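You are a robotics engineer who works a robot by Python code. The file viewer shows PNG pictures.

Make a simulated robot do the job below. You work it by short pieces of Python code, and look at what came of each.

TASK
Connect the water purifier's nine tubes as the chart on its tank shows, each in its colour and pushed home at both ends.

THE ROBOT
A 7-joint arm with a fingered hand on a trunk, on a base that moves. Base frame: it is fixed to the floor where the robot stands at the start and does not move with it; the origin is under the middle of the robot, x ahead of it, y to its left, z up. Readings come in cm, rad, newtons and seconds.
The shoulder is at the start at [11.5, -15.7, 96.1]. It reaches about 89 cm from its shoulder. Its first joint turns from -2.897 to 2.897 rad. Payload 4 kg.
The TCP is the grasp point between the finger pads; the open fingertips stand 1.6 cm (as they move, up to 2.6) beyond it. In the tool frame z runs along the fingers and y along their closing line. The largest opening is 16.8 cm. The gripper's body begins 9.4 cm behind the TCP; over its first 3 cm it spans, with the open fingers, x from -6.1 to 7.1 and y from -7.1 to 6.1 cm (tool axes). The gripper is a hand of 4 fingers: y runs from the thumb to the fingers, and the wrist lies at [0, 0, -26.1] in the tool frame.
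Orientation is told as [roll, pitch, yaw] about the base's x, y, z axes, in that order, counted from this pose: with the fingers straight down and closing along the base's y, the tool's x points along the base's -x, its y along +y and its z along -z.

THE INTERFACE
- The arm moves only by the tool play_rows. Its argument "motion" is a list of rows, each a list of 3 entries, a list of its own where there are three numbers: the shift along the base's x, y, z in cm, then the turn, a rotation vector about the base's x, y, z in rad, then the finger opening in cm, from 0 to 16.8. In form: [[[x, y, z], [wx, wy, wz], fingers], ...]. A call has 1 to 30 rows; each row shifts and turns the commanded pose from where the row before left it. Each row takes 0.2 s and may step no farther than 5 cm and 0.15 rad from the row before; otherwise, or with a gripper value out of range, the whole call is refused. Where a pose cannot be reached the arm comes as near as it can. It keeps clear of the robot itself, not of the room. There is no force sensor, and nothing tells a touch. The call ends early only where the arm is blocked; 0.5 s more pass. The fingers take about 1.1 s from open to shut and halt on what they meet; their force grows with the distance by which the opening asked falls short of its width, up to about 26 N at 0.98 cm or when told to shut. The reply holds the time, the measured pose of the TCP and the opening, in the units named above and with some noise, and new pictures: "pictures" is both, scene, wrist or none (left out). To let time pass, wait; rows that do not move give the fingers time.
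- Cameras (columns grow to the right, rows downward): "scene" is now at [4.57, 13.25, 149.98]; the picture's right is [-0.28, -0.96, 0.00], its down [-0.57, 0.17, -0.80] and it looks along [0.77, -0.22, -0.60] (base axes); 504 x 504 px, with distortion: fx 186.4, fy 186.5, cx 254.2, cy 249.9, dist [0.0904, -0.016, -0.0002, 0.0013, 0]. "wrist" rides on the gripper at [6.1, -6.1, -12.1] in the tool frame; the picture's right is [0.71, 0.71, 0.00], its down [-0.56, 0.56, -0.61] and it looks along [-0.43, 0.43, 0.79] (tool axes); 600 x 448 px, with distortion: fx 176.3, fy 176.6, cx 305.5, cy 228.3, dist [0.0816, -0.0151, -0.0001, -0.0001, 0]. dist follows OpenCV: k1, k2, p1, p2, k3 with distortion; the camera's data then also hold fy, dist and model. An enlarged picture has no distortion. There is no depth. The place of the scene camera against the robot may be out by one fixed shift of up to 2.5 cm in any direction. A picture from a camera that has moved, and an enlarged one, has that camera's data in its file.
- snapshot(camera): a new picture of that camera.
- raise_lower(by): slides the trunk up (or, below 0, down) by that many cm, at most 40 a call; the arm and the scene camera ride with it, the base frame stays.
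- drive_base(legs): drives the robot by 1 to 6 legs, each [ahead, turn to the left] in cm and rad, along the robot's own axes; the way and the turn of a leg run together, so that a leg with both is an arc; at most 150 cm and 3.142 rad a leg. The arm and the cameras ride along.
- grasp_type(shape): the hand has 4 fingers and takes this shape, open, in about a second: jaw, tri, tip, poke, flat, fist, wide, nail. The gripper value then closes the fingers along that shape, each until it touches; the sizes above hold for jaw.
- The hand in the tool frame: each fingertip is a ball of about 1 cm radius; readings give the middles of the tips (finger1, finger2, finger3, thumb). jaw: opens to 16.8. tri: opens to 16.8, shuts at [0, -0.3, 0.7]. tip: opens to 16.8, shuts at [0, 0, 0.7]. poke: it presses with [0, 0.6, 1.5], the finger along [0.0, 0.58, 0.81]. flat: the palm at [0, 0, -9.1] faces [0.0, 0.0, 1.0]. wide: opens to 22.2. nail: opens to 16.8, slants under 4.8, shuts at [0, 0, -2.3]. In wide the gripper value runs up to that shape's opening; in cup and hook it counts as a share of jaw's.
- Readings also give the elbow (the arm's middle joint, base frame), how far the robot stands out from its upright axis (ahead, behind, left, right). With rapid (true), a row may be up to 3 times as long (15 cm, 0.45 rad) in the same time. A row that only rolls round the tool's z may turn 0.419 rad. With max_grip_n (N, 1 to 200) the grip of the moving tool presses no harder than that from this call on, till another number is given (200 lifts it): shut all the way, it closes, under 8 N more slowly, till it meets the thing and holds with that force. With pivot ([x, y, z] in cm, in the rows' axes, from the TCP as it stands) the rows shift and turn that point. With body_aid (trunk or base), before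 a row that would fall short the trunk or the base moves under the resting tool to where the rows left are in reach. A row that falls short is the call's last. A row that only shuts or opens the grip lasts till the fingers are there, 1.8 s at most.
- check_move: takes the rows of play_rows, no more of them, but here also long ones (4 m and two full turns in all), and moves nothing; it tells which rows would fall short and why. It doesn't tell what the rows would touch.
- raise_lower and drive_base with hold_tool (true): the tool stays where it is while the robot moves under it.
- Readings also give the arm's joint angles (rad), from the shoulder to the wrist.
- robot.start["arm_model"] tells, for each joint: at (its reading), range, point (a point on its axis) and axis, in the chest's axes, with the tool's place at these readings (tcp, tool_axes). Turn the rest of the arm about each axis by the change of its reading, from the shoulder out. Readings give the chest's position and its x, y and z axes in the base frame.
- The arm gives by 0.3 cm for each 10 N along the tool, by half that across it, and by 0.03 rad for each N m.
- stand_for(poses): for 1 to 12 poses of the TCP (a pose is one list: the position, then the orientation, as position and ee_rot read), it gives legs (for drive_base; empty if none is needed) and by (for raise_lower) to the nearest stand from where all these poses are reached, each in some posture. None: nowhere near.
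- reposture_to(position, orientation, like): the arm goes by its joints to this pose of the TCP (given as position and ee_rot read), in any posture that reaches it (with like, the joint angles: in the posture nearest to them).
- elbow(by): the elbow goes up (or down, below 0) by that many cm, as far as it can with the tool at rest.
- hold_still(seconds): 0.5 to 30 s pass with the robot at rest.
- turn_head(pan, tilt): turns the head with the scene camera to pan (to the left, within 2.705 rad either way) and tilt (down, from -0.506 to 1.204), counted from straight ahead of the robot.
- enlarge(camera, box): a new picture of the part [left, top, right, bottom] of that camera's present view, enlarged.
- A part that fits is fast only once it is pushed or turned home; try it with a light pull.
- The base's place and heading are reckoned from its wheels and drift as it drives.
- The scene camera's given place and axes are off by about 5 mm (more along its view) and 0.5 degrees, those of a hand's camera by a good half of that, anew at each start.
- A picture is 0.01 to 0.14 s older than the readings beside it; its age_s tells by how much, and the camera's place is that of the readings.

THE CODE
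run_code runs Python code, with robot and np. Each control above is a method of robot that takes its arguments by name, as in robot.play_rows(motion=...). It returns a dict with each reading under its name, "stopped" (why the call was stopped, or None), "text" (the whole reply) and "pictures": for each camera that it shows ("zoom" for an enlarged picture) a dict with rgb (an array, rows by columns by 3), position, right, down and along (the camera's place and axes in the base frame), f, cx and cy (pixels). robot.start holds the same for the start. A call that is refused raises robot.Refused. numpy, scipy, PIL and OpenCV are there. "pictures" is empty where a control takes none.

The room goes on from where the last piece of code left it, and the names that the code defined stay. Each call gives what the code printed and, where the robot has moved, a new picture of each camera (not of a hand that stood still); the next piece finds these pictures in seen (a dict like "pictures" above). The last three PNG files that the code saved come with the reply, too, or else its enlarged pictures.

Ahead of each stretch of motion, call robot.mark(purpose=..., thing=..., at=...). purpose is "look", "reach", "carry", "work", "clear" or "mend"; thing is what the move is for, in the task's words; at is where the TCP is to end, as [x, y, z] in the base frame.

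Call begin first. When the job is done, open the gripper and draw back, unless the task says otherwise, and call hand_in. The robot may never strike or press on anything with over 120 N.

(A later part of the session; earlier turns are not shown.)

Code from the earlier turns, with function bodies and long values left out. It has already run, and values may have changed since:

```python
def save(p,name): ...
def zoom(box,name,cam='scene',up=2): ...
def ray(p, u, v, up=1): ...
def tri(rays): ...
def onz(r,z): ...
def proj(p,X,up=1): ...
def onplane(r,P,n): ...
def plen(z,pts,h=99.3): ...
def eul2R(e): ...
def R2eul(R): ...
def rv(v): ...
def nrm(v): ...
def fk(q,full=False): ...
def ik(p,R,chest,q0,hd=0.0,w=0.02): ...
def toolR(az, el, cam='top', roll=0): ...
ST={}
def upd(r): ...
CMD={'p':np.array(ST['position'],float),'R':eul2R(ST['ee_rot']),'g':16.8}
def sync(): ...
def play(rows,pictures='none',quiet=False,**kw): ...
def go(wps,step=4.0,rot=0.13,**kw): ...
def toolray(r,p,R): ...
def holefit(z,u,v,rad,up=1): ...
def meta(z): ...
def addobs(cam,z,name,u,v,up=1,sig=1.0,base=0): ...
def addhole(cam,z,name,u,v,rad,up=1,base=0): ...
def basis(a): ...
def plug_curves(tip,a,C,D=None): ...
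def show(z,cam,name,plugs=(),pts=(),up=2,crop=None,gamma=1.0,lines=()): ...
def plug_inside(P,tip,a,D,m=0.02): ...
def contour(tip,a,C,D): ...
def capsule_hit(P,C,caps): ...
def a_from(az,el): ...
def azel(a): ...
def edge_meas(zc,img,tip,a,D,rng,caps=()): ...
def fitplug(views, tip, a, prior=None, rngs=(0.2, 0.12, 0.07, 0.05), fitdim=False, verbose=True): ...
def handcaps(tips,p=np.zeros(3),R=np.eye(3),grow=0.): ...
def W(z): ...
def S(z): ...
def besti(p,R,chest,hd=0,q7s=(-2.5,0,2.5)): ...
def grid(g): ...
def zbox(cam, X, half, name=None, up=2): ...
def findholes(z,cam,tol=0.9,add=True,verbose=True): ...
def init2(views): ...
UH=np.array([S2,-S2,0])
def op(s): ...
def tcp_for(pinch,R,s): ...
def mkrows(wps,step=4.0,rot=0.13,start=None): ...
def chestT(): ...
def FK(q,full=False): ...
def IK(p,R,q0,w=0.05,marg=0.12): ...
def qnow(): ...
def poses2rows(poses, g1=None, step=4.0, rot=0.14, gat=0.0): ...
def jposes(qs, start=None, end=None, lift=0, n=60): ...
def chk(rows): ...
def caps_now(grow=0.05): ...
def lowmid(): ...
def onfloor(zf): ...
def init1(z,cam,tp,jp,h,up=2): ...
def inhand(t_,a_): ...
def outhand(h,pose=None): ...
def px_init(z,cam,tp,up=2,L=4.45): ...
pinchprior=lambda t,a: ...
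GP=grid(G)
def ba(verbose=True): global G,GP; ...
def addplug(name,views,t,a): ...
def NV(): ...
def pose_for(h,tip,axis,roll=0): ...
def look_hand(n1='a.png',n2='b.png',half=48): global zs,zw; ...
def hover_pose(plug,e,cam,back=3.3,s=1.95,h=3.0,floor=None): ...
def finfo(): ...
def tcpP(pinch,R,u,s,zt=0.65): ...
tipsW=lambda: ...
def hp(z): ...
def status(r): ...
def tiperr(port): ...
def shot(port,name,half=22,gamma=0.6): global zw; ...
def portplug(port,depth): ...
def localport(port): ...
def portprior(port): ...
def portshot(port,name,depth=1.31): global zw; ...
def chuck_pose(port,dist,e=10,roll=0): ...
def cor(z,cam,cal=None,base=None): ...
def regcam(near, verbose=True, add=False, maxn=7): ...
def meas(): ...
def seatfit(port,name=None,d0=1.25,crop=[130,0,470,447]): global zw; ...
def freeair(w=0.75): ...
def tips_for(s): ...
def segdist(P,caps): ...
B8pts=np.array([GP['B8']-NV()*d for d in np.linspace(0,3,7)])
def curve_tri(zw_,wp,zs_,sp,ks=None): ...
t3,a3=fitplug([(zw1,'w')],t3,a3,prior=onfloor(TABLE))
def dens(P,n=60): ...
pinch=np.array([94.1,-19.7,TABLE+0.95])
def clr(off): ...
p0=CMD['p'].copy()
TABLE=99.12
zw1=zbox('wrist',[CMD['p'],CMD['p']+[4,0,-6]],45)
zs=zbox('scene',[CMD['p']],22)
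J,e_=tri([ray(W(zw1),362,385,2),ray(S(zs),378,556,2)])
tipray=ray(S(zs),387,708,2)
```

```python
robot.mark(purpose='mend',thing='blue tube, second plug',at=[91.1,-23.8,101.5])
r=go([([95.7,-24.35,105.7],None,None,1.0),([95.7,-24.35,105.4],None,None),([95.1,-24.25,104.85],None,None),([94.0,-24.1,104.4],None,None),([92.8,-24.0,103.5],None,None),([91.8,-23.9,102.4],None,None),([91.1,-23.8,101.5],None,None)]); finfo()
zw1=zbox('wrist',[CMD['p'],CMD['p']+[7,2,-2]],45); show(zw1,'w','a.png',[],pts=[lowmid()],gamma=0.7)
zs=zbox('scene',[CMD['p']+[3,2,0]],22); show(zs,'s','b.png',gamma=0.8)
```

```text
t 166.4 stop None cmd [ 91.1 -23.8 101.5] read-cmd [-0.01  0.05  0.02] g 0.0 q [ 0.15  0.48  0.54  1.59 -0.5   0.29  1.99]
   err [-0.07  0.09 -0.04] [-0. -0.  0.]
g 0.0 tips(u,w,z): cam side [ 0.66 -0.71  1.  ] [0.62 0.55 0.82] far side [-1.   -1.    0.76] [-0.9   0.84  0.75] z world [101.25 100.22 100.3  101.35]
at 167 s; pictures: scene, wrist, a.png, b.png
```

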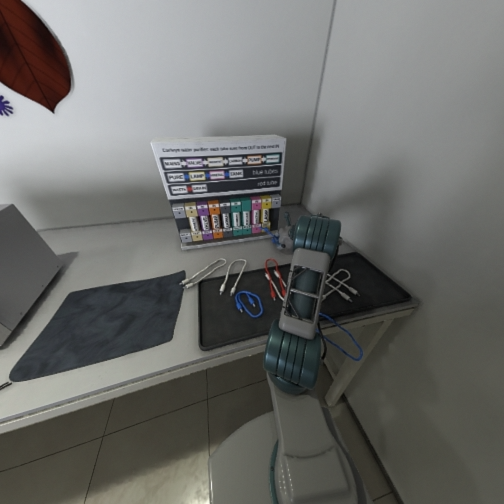

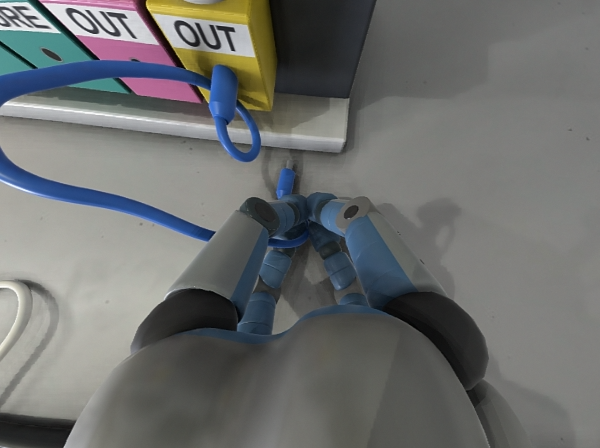

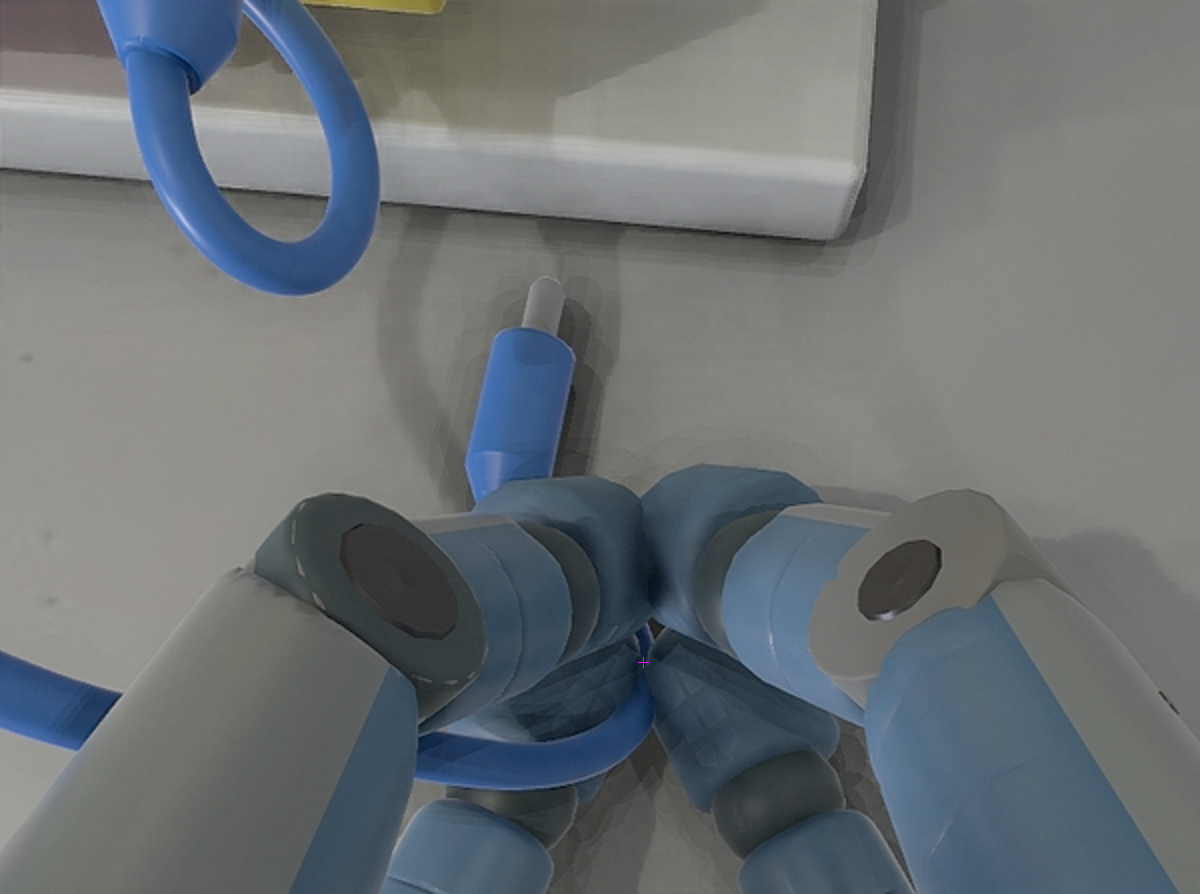

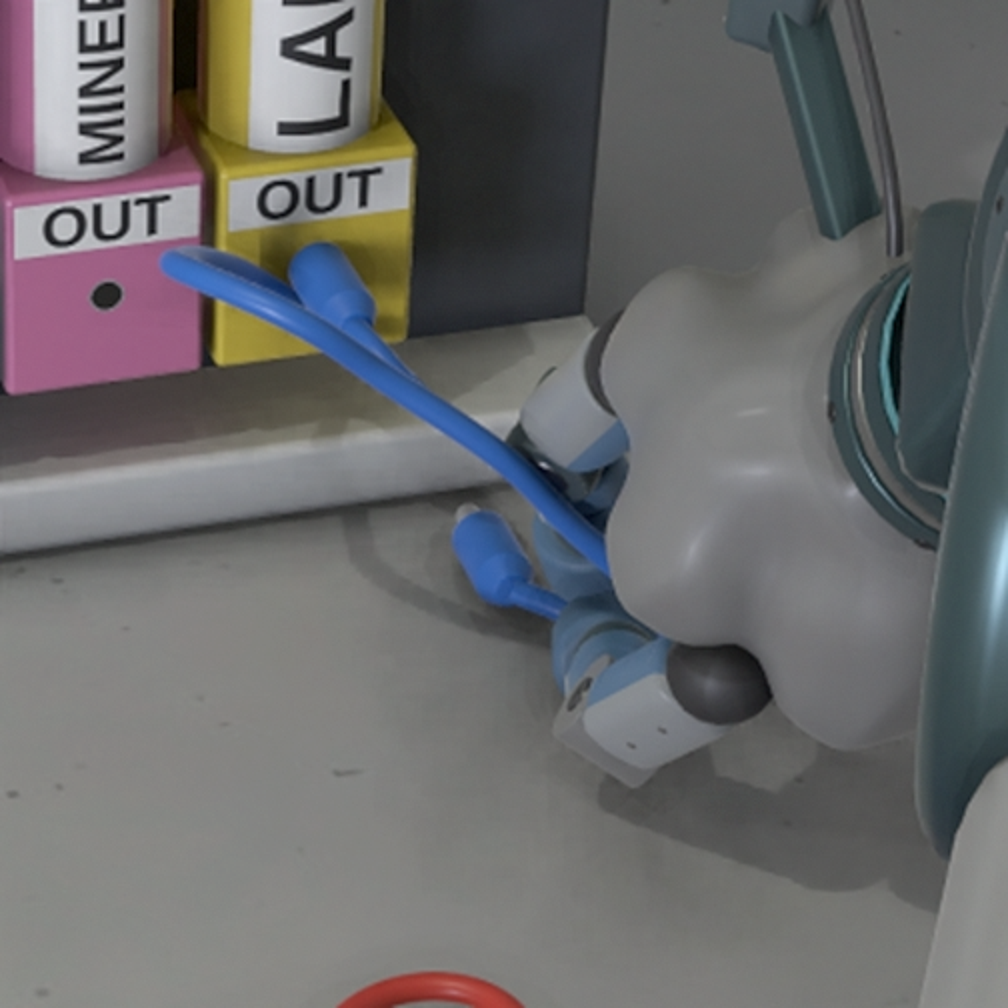

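```python
t4,a4=init2([(zw1,'w',(546,285),(500,505)),(zs,'s',(465,510),(510,592))])
t4,a4=fitplug([(zw1,'w',caps_now(0.1))],t4,a4,prior=onfloor(TABLE))
p0=CMD['p'].copy()
r=go([(p0+[0.1,0.2,-0.1],None,0.8),(p0+[0.2,0.4,0.0],None,1.5),(p0+[0.3,0.6,0.15],None,2.3),(p0+[0.4,0.8,0.35],None,3.1)]); finfo()
zw1=zbox('wrist',[CMD['p'],CMD['p']+[7,2,-2]],45); show(zw1,'w','a.png',[(t4,a4)],pts=[lowmid()],gamma=0.7)
zs=zbox('scene',[CMD['p']+[3,2,0]],22); show(zs,'s','b.png',gamma=0.8)
```

```text
init (array([ 97.31, -21.8 ,  99.76]), [0.02, 0.02]) (array([ 93.34, -21.37, 100.06]), [0.02, 0.02]) 4.0
fit tip [ 97.35 -21.8   99.66] az,el [-5.8 -8.5] n [69] med 0.44 sd [0.03 0.01 0.06] [0.33 1.  ] {}
t 167.8 stop None cmd [ 91.5  -23.   101.85] read-cmd [-0.14  0.14  0.07] g 3.16 q [ 0.14  0.47  0.53  1.59 -0.49  0.3   2.  ]
   err [-0.07  0.14 -0.02] [ 0. -0.  0.]
g 3.16 tips(u,w,z): cam side [ 1.77 -1.77  0.73] [1.82 1.78 0.72] far side [-1.84 -1.77  0.66] [-1.83  1.86  0.56] z world [102.59 100.04 100.11 102.64]
at 168 s; pictures: scene, wrist, a.png, b.png
```

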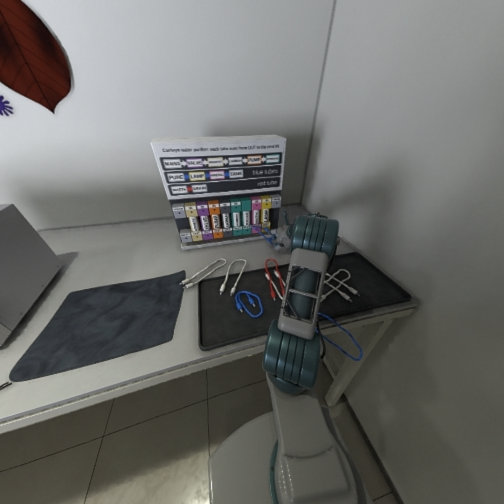

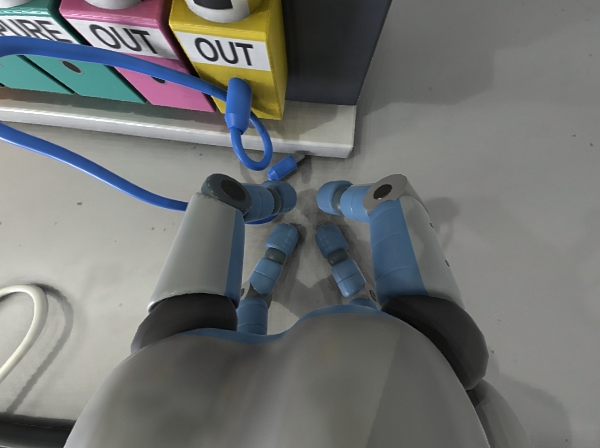

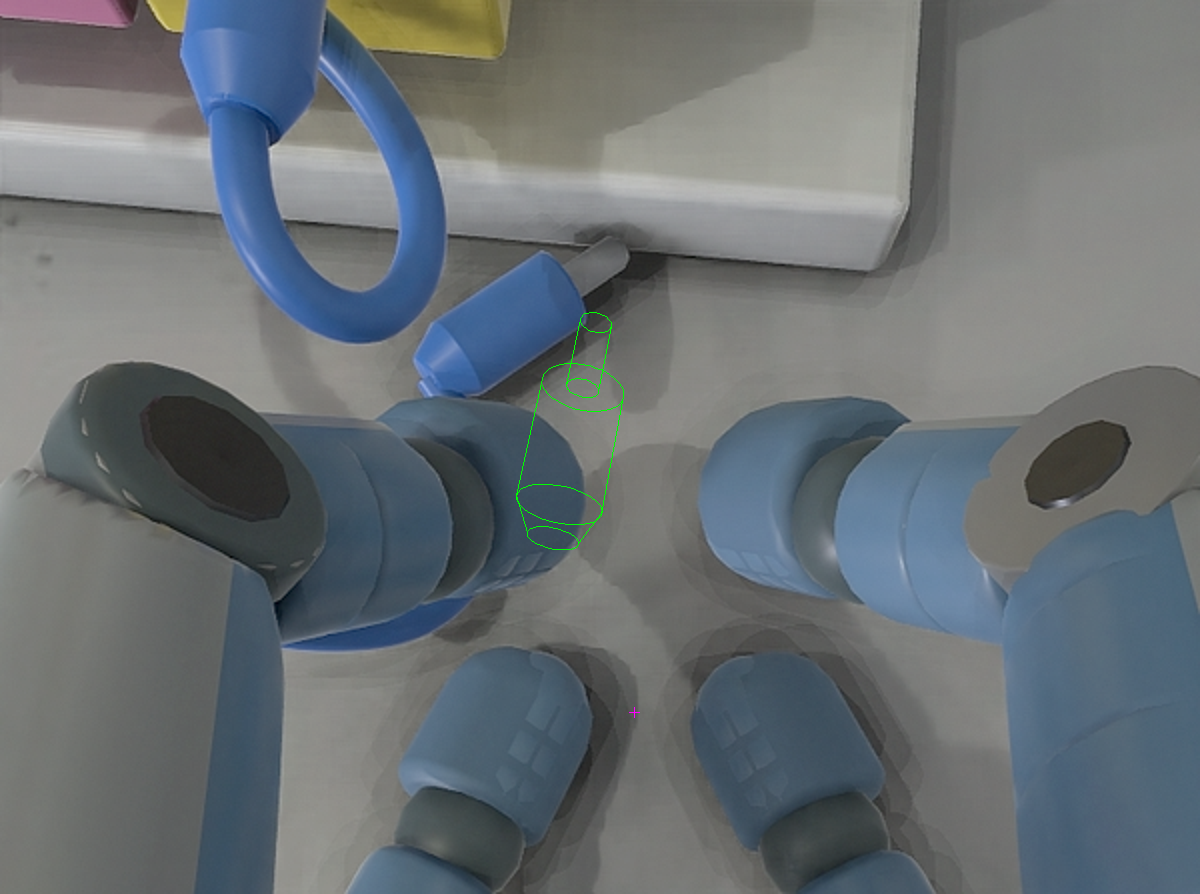

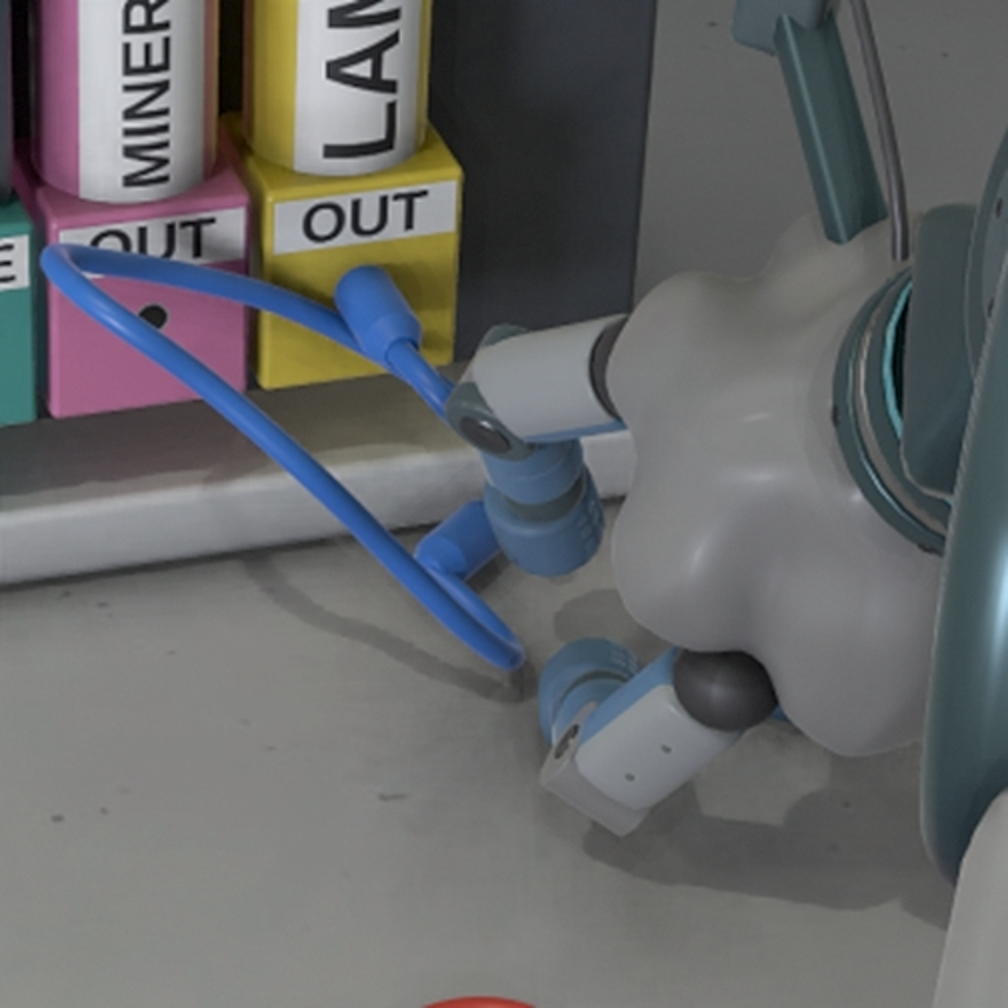

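```python
t5,a5=init1(zw1,'w',(620,250),(432,382),TABLE+0.72)
t5,a5=fitplug([(zw1,'w',caps_now(0.1))],t5,a5,prior=onfloor(TABLE)); print('junction',t5-a5*4.11)
zw2=zbox('wrist',[GP['B7'],[90,-12,104],CMD['p']],30); show(zw2,'w','a.png',gamma=0.7)
```

```text
fit tip [ 98.73 -22.15  99.7 ] az,el [-48.   -5.8] n [75] med 0.29 sd [0.03 0.02 0.06] [0.53 1.  ] {}
junction [ 95.99 -19.11 100.11]
at 168 s; pictures: a.png
```

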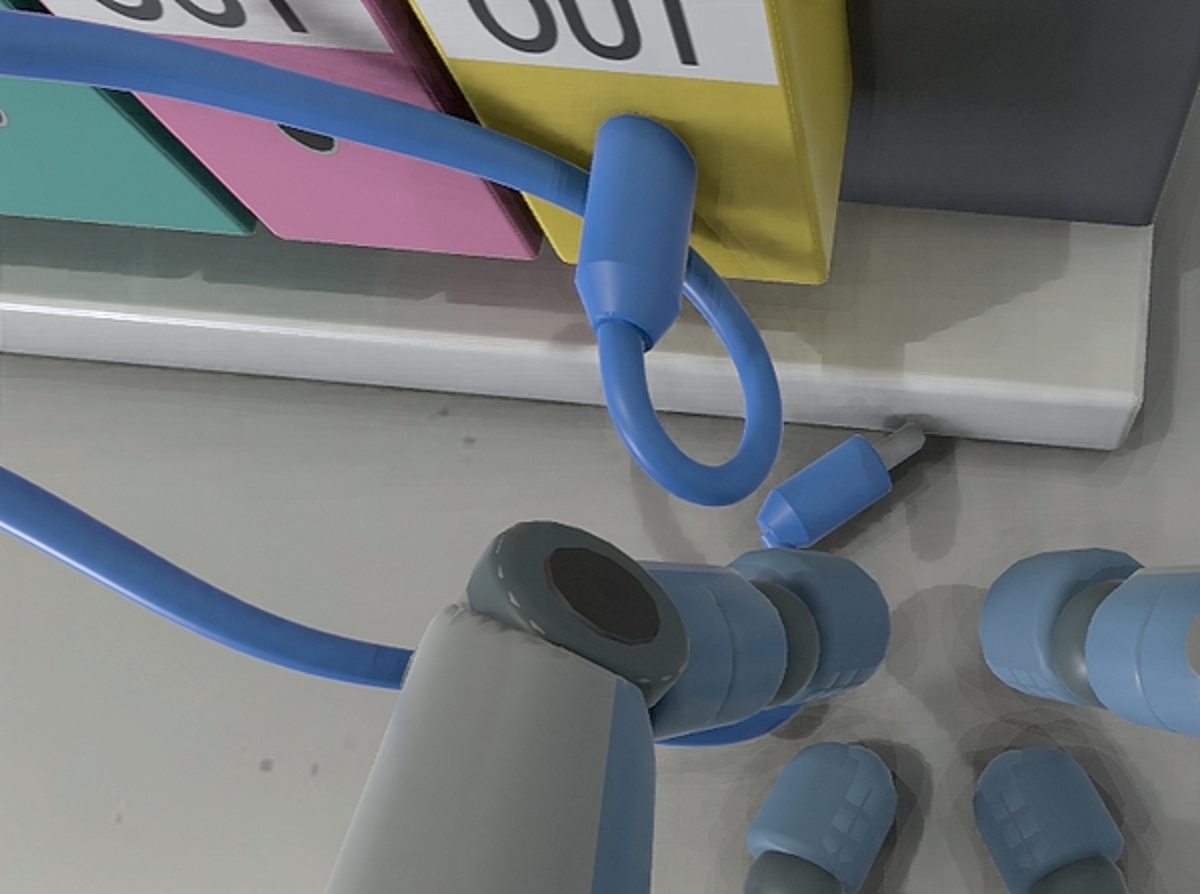

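```python
sp=[(430,580),(465,625),(500,660),(515,660),(490,620),(430,570),(340,505),(250,430),(150,350),(80,295),(52,262)]
curve_tri(zw2,[(790,712),(740,735),(670,738),(400,668),(300,645),(200,605),(100,553),(5,497)],zs,sp)
```

```text
(790, 712) [(23, [92.2, -19.83, 99.82]), (28, [92.1, -19.93, 100.18])]
(740, 735) [(19, [91.5, -19.03, 100.61]), (32, [91.37, -19.23, 101.32])]
(670, 738) [(10, [91.11, -18.16, 102.06]), (39, [91.04, -18.3, 102.52])]
(400, 668) [(72, [91.35, -15.35, 105.34])]
(300, 645) [(81, [91.4, -14.55, 106.16])]
(200, 605) [(90, [91.64, -13.84, 106.88])]
(100, 553) [(99, [91.99, -13.19, 107.51])]
(5, 497) [(108, [92.4, -12.57, 108.05])]
at 168 s; pictures: none, as the robot has not moved
```

```python
tube=np.array([(95.99,-19.11,100.1),(94.9,-19.7,100.0),(93.5,-20.1,99.9),(92.15,-19.88,100.1),(91.4,-19.2,101.1),(91.05,-18.3,102.4),(91.2,-16.8,104),(91.35,-15.35,105.34),(91.64,-13.84,106.88),(92.4,-12.57,108.05)])
curl=np.array([(96.05,-18.27,106.1),(94.84,-18.61,105.9),(94.2,-19.2,105.2),(95,-19.85,104.3),(96.46,-19.81,103.83),(97.78,-19.03,103.96),(98.2,-18.1,104.5),(98.3,-15,105.8)])
def approach_dp(caps0,obst,rad=0.3,d0=(-1,0,0),n=14,step=0.5,dys=np.arange(-3.5,2.6,0.25),dzs=np.arange(0,3.1,0.25),marg=0.25):
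    d0=np.array(d0,float); side=np.cross([0,0,1.],-d0); rad=np.broadcast_to(rad,(len(obst),))
    A=np.array([c[0] for c in caps0]);D=np.array([c[1]-c[0] for c in caps0]);r=np.array([c[2] for c in caps0])
    def clr(off):
        P=(obst-off)[:,None]-A[None]; tt=np.clip((P*D).sum(2)/(D*D).sum(1),0,1); return (np.linalg.norm(P-tt[...,None]*D,axis=2)-r-rad[:,None]).min()
    C=np.array([[[clr(d0*i*step+side*dy+[0,0,dz]) for dz in dzs] for dy in dys] for i in range(n)])
    cost=np.maximum(0,marg-C)**2*10; V=np.full(C.shape,1e9); V[0,np.abs(dys).argmin(),0]=0; B_={}
    for i in range(1,n):
        for j in range(len(dys)):
            for k in range(len(dzs)):
                for dj in (-2,-1,0,1,2):
                    for dk in (-2,-1,0,1,2):
                        if 0<=j+dj<len(dys) and 0<=k+dk<len(dzs):
                            v=V[i-1,j+dj,k+dk]+cost[i,j,k]+0.004*(dj*dj+dk*dk)
                            if v<V[i,j,k]: V[i,j,k]=v; B_[i,j,k]=(j+dj,k+dk)
    j,k=np.unravel_index(V[-1].argmin(),V[-1].shape); pth=[]
    for i in range(n-1,-1,-1):
        pth.append(np.r_[d0*i*step+side*dys[j]+[0,0,dzs[k]],C[i,j,k]])
        if i: j,k=B_[i,j,k]
    return np.array(pth)
R=toolR(0,38,'top'); u=R@UH; s=1.78; pinch=np.array([94.6,-19.6,TABLE+0.93]); pg=tcpP(pinch,R,u,s); print(pg)
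caps0=handcaps(tips_for(s),pg,R); pl=np.array([t5-a5*d for d in np.linspace(1.5,3.3,4)])
print('fin',(segdist(dens(tube),caps0)-.3).min(),(segdist(dens(curl),caps0)-.3).min(),(segdist(pl,caps0)-.7).min(),(segdist(B8pts[:5],caps0)-.7).min())
print(approach_dp(caps0,np.r_[dens(tube,40),dens(curl,25)]))
```

```text
[ 95.18 -19.6  101.85]
fin 0.17065143863134408 0.5036694866780627 0.74395120165612 0.5333516994328831
[[-6.5  -2.    0.5   0.54]
 [-6.   -2.    0.5   0.41]
 [-5.5  -2.    0.5   0.42]
 [-5.   -1.75  0.5   0.37]
 [-4.5  -1.25  0.25  0.14]
 [-4.   -0.75  0.   -0.  ]
 [-3.5  -0.25  0.    0.07]
 [-3.    0.    0.25  0.25]
 [-2.5  -0.25  0.    0.25]
 [-2.   -0.25  0.    0.28]
 [-1.5  -0.5   0.    0.3 ]
 [-1.   -0.5   0.    0.3 ]
 [-0.5  -0.25  0.    0.28]
 [ 0.    0.    0.    0.17]]
at 168 s; pictures: none, as the robot has not moved
```

```python
robot.mark(purpose='mend',thing='blue tube, at its second plug',at=pg.round(1).tolist())
r=go([(pg+[-4.5,-1.5,0.3],R,None,2),(pg+[-3.5,-0.3,0.1],None,None,1.5),(pg+[-1.3,-0.45,0.05],None,None,1.2),(pg+[0,-0.15,-0.1],None,None,1.4)]); finfo()
zw1=zbox('wrist',[pinch,t5],50); show(zw1,'w','a.png',[(t5,a5)],pts=[lowmid()],gamma=0.7)
```

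```text
t 170.0 stop None cmd [ 95.18 -19.75 101.75] read-cmd [-0.27  0.18  0.07] g 3.17 q [ 0.05  0.47  0.56  1.61 -0.41  0.12  2.07]
   err [-0.08  0.17  0.01] [-0.  0. -0.]
g 3.17 tips(u,w,z): cam side [ 1.77 -1.77  0.73] [1.82 1.78 0.72] far side [-1.73 -1.68  0.5 ] [-1.7   1.75  0.58] z world [102.71 100.09 100.05 102.75]
at 170 s; pictures: scene, wrist, a.png
```

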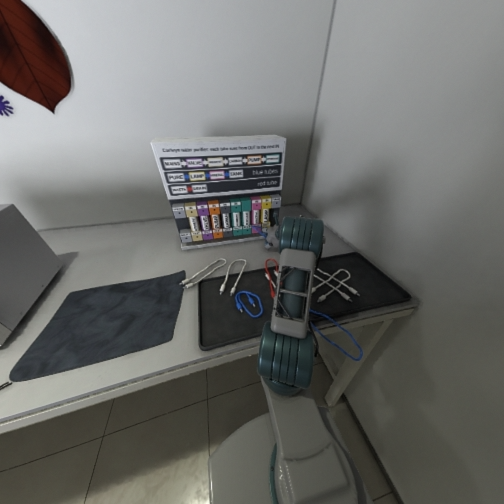

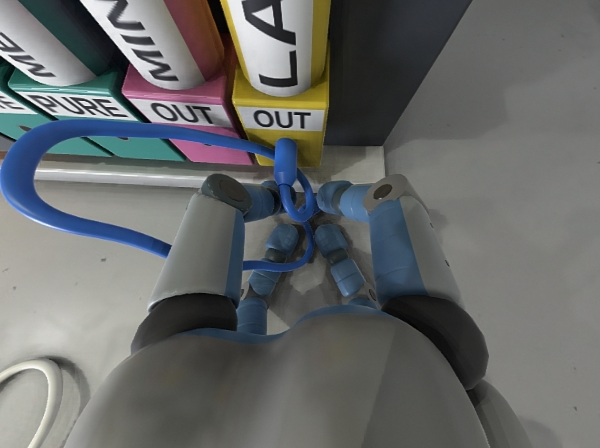

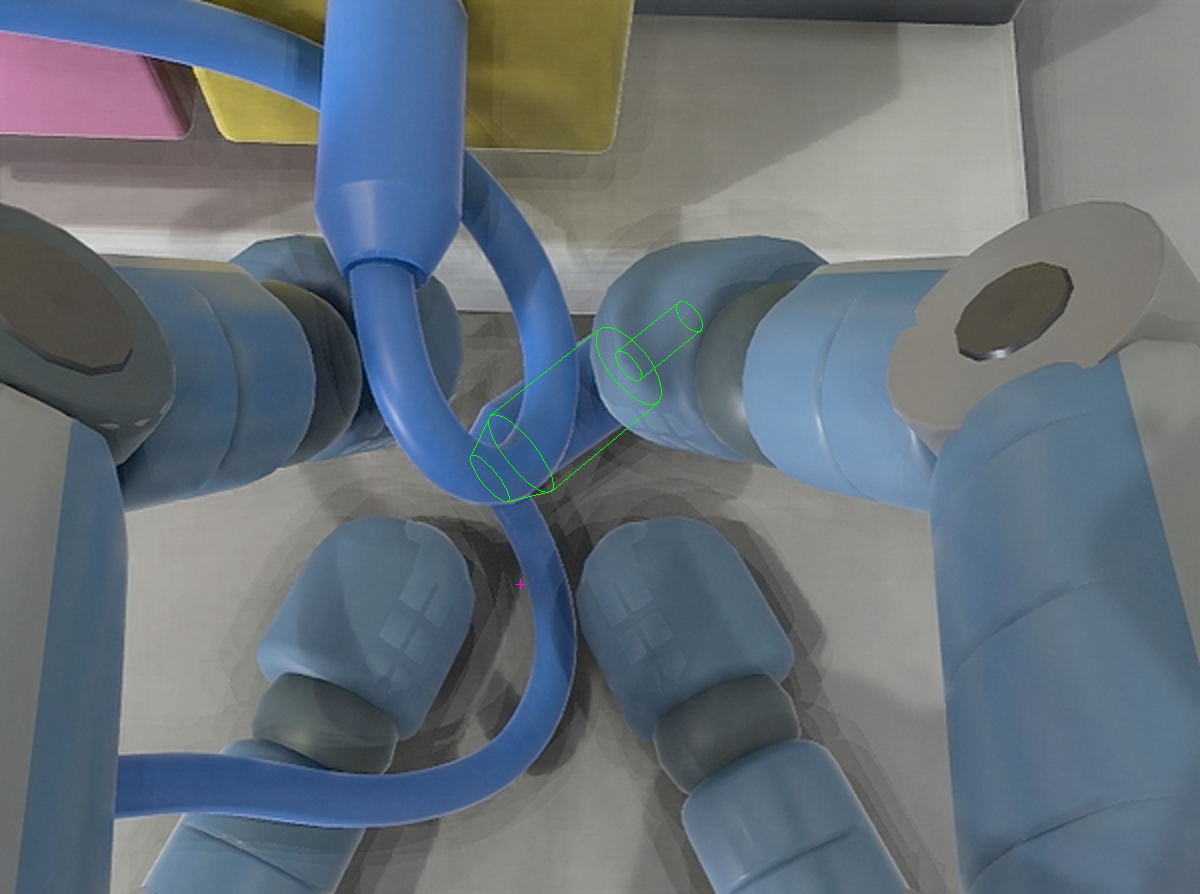

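```python
p0=CMD['p'].copy()
r=go([(p0+[0.05,-0.1,-0.1],None,2.1),(p0+[0.05,-0.15,-0.35],None,1.1),(p0+[0.05,-0.15,-0.55],None,0.3),(None,None,0.3)],max_grip_n=12); finfo()
r=go([(CMD['p']+[-3.4,-0.3,0.25],None,None,0.9)]); finfo()
zw1=zbox('wrist',[pinch-[3,0,0],t5],45); show(zw1,'w','a.png',[],pts=[lowmid()],gamma=0.7)
zs=zbox('scene',[CMD['p']+[3,2,0]],22); show(zs,'s','b.png',gamma=0.8)
```

```text
t 171.5 stop None cmd [ 95.23 -19.9  101.2 ] read-cmd [-0.19  0.13  0.11] g 1.1 q [ 0.06  0.47  0.58  1.61 -0.41  0.11  2.06]
   err [-0.14  0.12  0.09] [-0.  0. -0.]
g 1.1 tips(u,w,z): cam side [ 1.02 -0.99  0.59] [1.05 1.05 0.7 ] far side [-0.93 -0.92  0.54] [-1.05  1.03  0.58] z world [101.74 100.24 100.12 101.7 ]
t 173.1 stop None cmd [ 91.83 -20.2  101.45] read-cmd [ 0.03  0.12 -0.02] g 0.0 q [ 0.06  0.52  0.48  1.76 -0.45  0.07  2.  ]
   err [-0.1   0.08 -0.05] [-0.  0. -0.]
g 0.0 tips(u,w,z): cam side [ 0.67 -0.69  1.  ] [0.5  0.57 0.84] far side [-0.58 -0.61  0.9 ] [-0.78  0.81  0.96] z world [101.32 100.4  100.2  101.28]
at 173 s; pictures: scene, wrist, a.png, b.png
```

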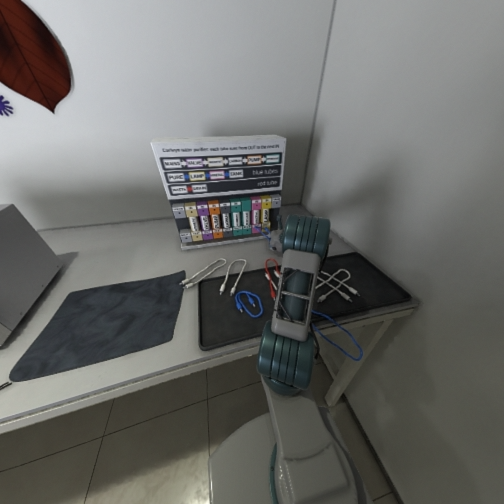

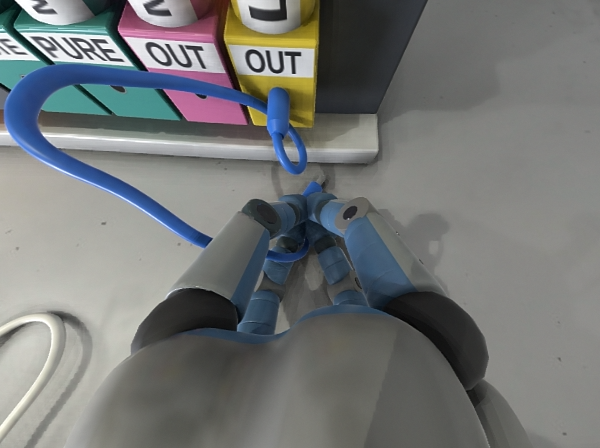

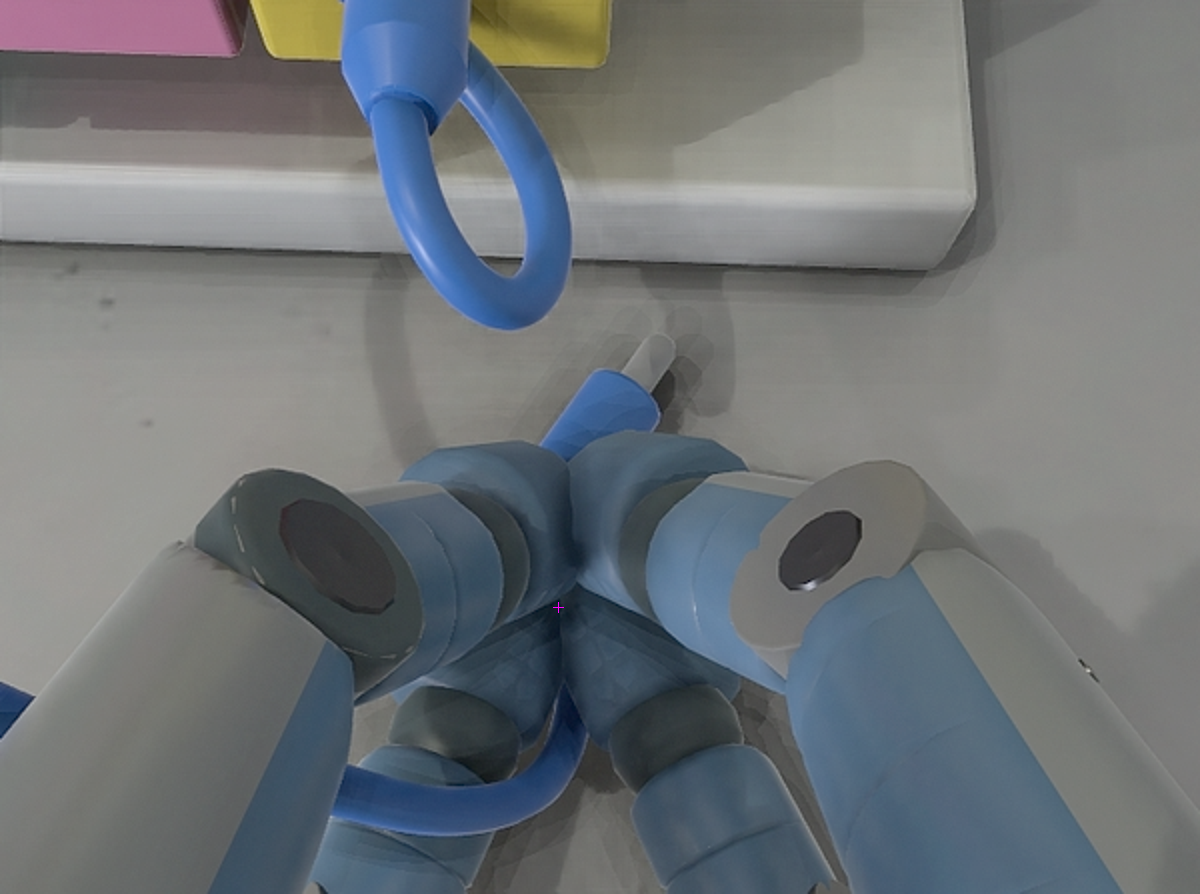

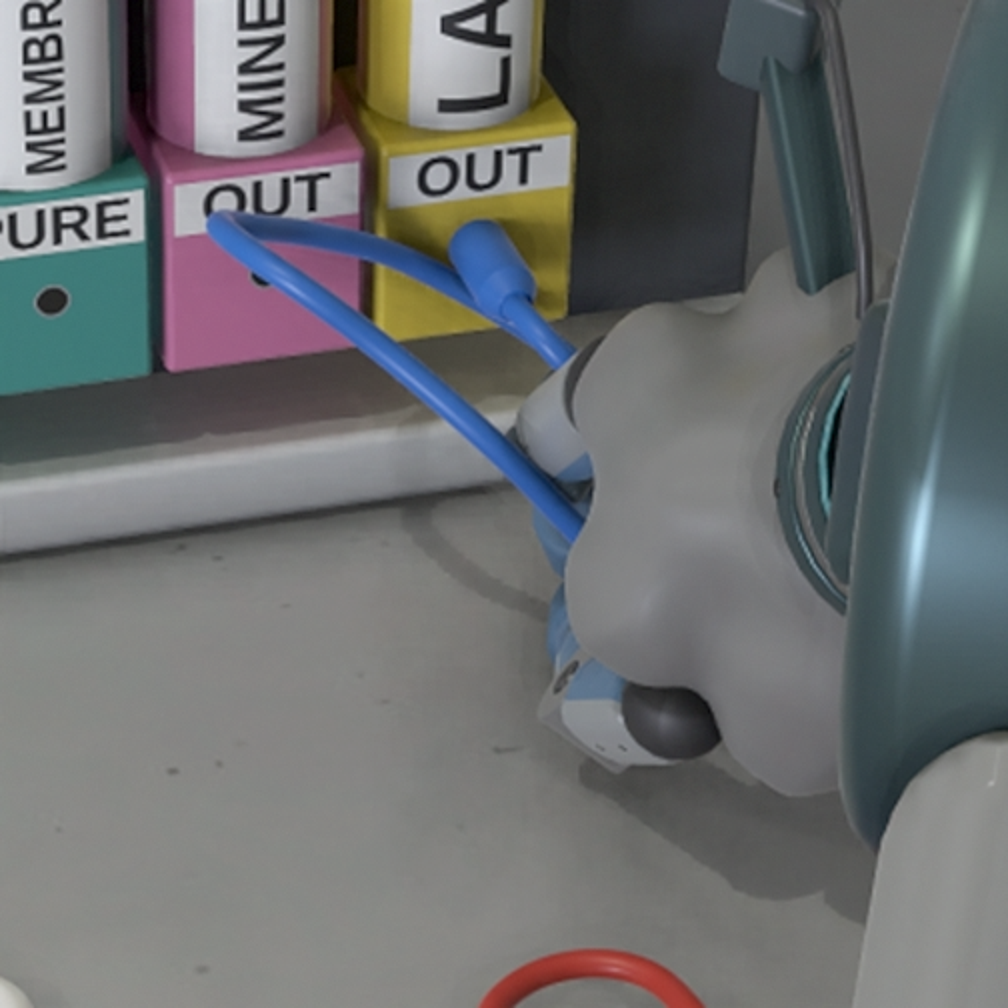

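```python
t6,a6=init1(zw1,'w',(662,342),(525,505),TABLE+0.72); t6,a6=fitplug([(zw1,'w',caps_now(0.1))],t6,a6,prior=onfloor(TABLE)); print('junction',t6-a6*4.11,lowmid())
p0=CMD['p'].copy()
r=go([(p0+[-0.3,1.0,-0.15],None,None,1.1),(p0+[-2.4,3.0,-0.15],None,None,1.0),(p0+[-3.0,2.0,-0.15],None,None,1.2),(p0+[-3.3,0.0,-0.15],None,None,1.1)]); finfo()
zw1=zbox('wrist',[lowmid(),t5],45); show(zw1,'w','a.png',[(t6,a6)],pts=[lowmid()],gamma=0.7)
zs=zbox('scene',[CMD['p']+[3,2,0]],22); show(zs,'s','b.png',gamma=0.8)
```

```text
fit tip [ 96.68 -21.77 100.09] az,el [-32.   -6.8] n [52] med 0.4 sd [0.1  0.03 0.17] [0.55 1.06] {}
junction [ 93.22 -19.61 100.58] [ 92.04 -20.02 100.31]
t 175.3 stop None cmd [ 88.53 -20.2  101.3 ] read-cmd [-0.18 -0.07  0.07] g 0.0 q [ 0.07  0.57  0.4   1.91 -0.48  0.04  1.95]
   err [-0.05 -0.03 -0.01] [-0.  0. -0.]
g 0.0 tips(u,w,z): cam side [ 0.67 -0.69  1.  ] [0.5  0.57 0.84] far side [-0.58 -0.61  0.9 ] [-0.78  0.81  0.96] z world [101.2  100.28 100.09 101.17]
at 176 s; pictures: scene, wrist, a.png, b.png
```

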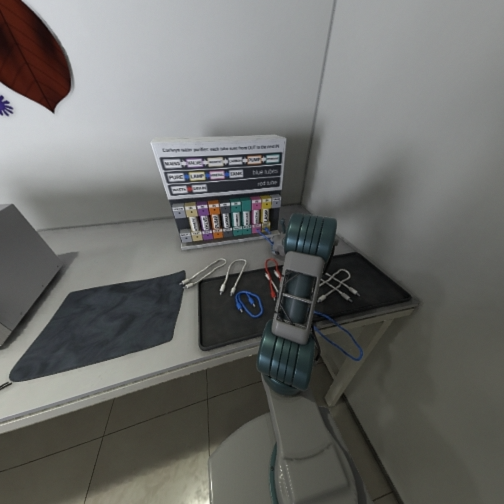

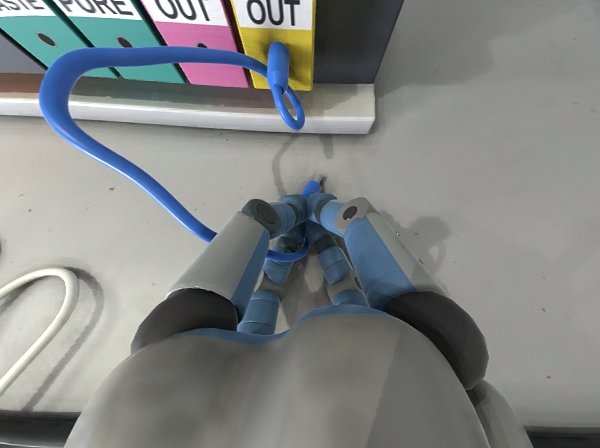

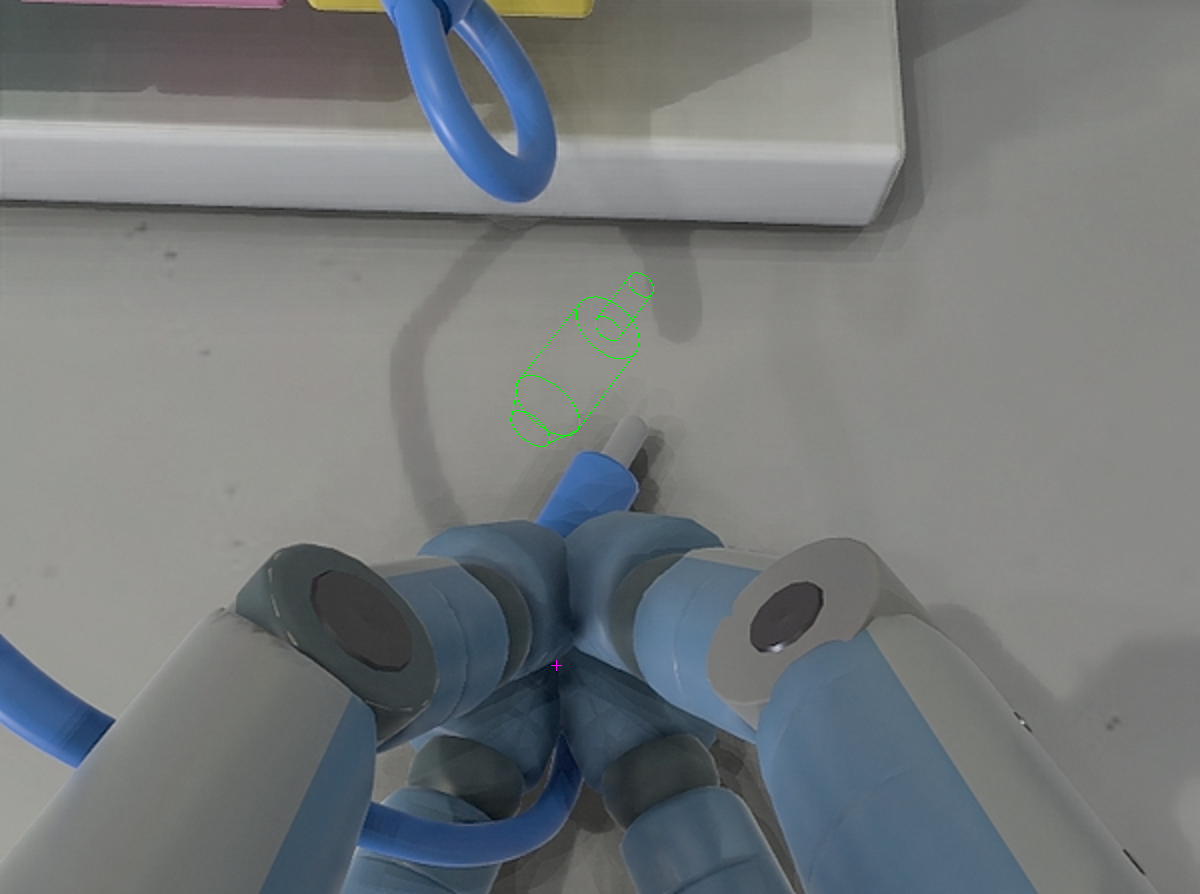

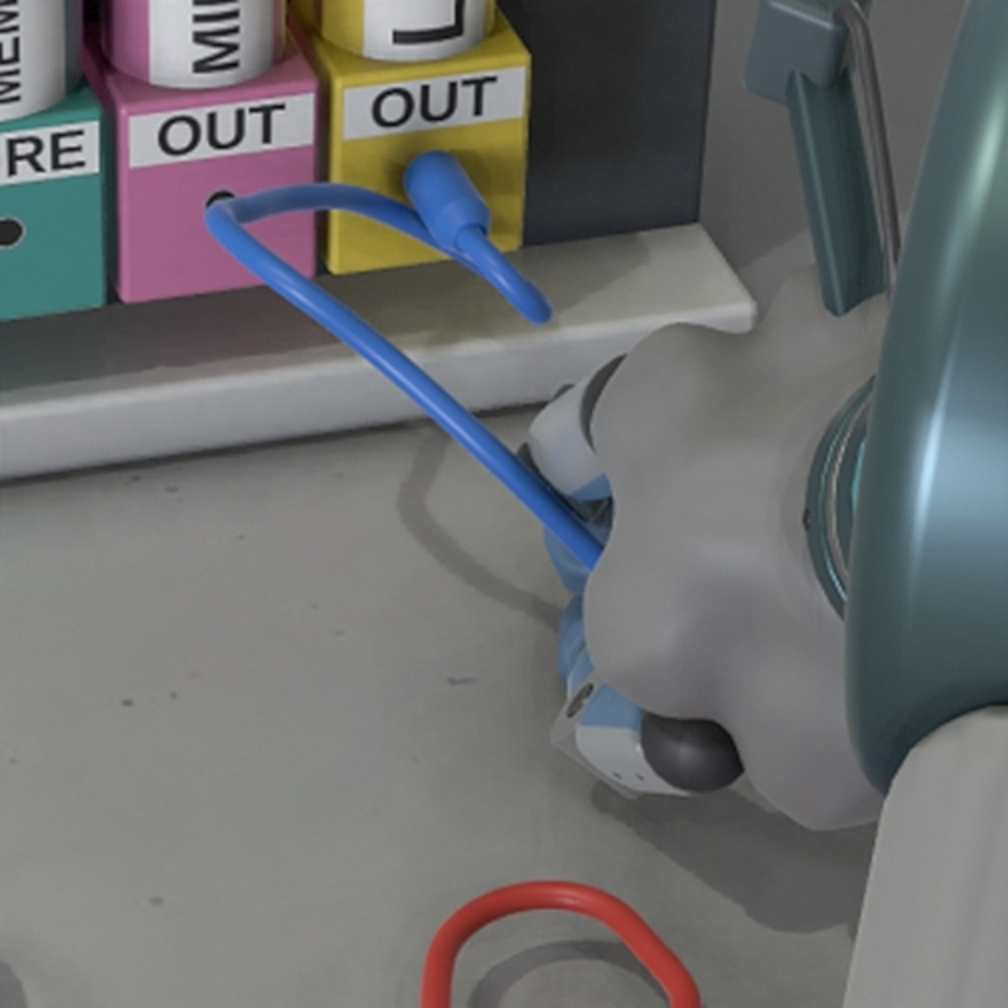

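```python
t6,a6=init1(zw1,'w',(636,424),(520,575),TABLE+0.72); t6,a6=fitplug([(zw1,'w',caps_now(0.1))],t6,a6,prior=onfloor(TABLE)); print('junction',t6-a6*4.11,lowmid())
dx=98.65-t6[0]; dy=-19.45-t6[1]; print(dx,dy)
p0=CMD['p'].copy(); p1=p0+[dx,dy,0]
caps=handcaps(ST['fingertips'],p1,CMD['R']); print('curl',(segdist(dens(curl),caps)-.3).min(),'B8',(segdist(B8pts[:5],caps)-.7).min())
caps=handcaps(ST['fingertips'],p1+[-0.45,-2.2,0],CMD['R']); print('curl',(segdist(dens(curl),caps)-.3).min(),'B8',(segdist(B8pts[:5],caps)-.7).min())
```

```text
fit tip [ 93.81 -21.65  99.75] az,el [-28.3  -3.9] n [54] med 0.32 sd [0.04 0.02 0.08] [0.49 1.1 ] {}
junction [ 90.2  -19.71 100.03] [ 88.81 -20.1  100.2 ]
4.83526321634767 2.201706471226043
curl 0.2519009547370609 B8 2.7766244552443444
curl 0.9222270533193371 B8 2.776616781496095
at 176 s; pictures: none, as the robot has not moved
```

```python
r=go([(p0+[2.5,2.2,0],None,None,1.7),(p1+[0.1,0,0],None,None,0.9),(p1+[-0.15,-1.0,0],None,None,0.6),(p1+[-0.35,-2.2,0],None,None,0.7)]); finfo()
zw1=zbox('wrist',[lowmid(),t5],45); show(zw1,'w','a.png',[],pts=[lowmid()],gamma=0.7)
zs=zbox('scene',[CMD['p']+[3,2,0]],22); show(zs,'s','b.png',gamma=0.8)
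```

```text
t 177.8 stop None cmd [ 93.02 -20.2  101.3 ] read-cmd [-0.13  0.07  0.03] g 0.0 q [ 0.06  0.5   0.52  1.71 -0.43  0.08  2.03]
   err [-0.11  0.29 -0.01] [-0.    0.   -0.01]
g 0.0 tips(u,w,z): cam side [ 0.67 -0.69  1.  ] [0.5  0.57 0.84] far side [-0.58 -0.61  0.9 ] [-0.78  0.81  0.96] z world [101.2  100.28 100.08 101.16]
at 178 s; pictures: scene, wrist, a.png, b.png
```

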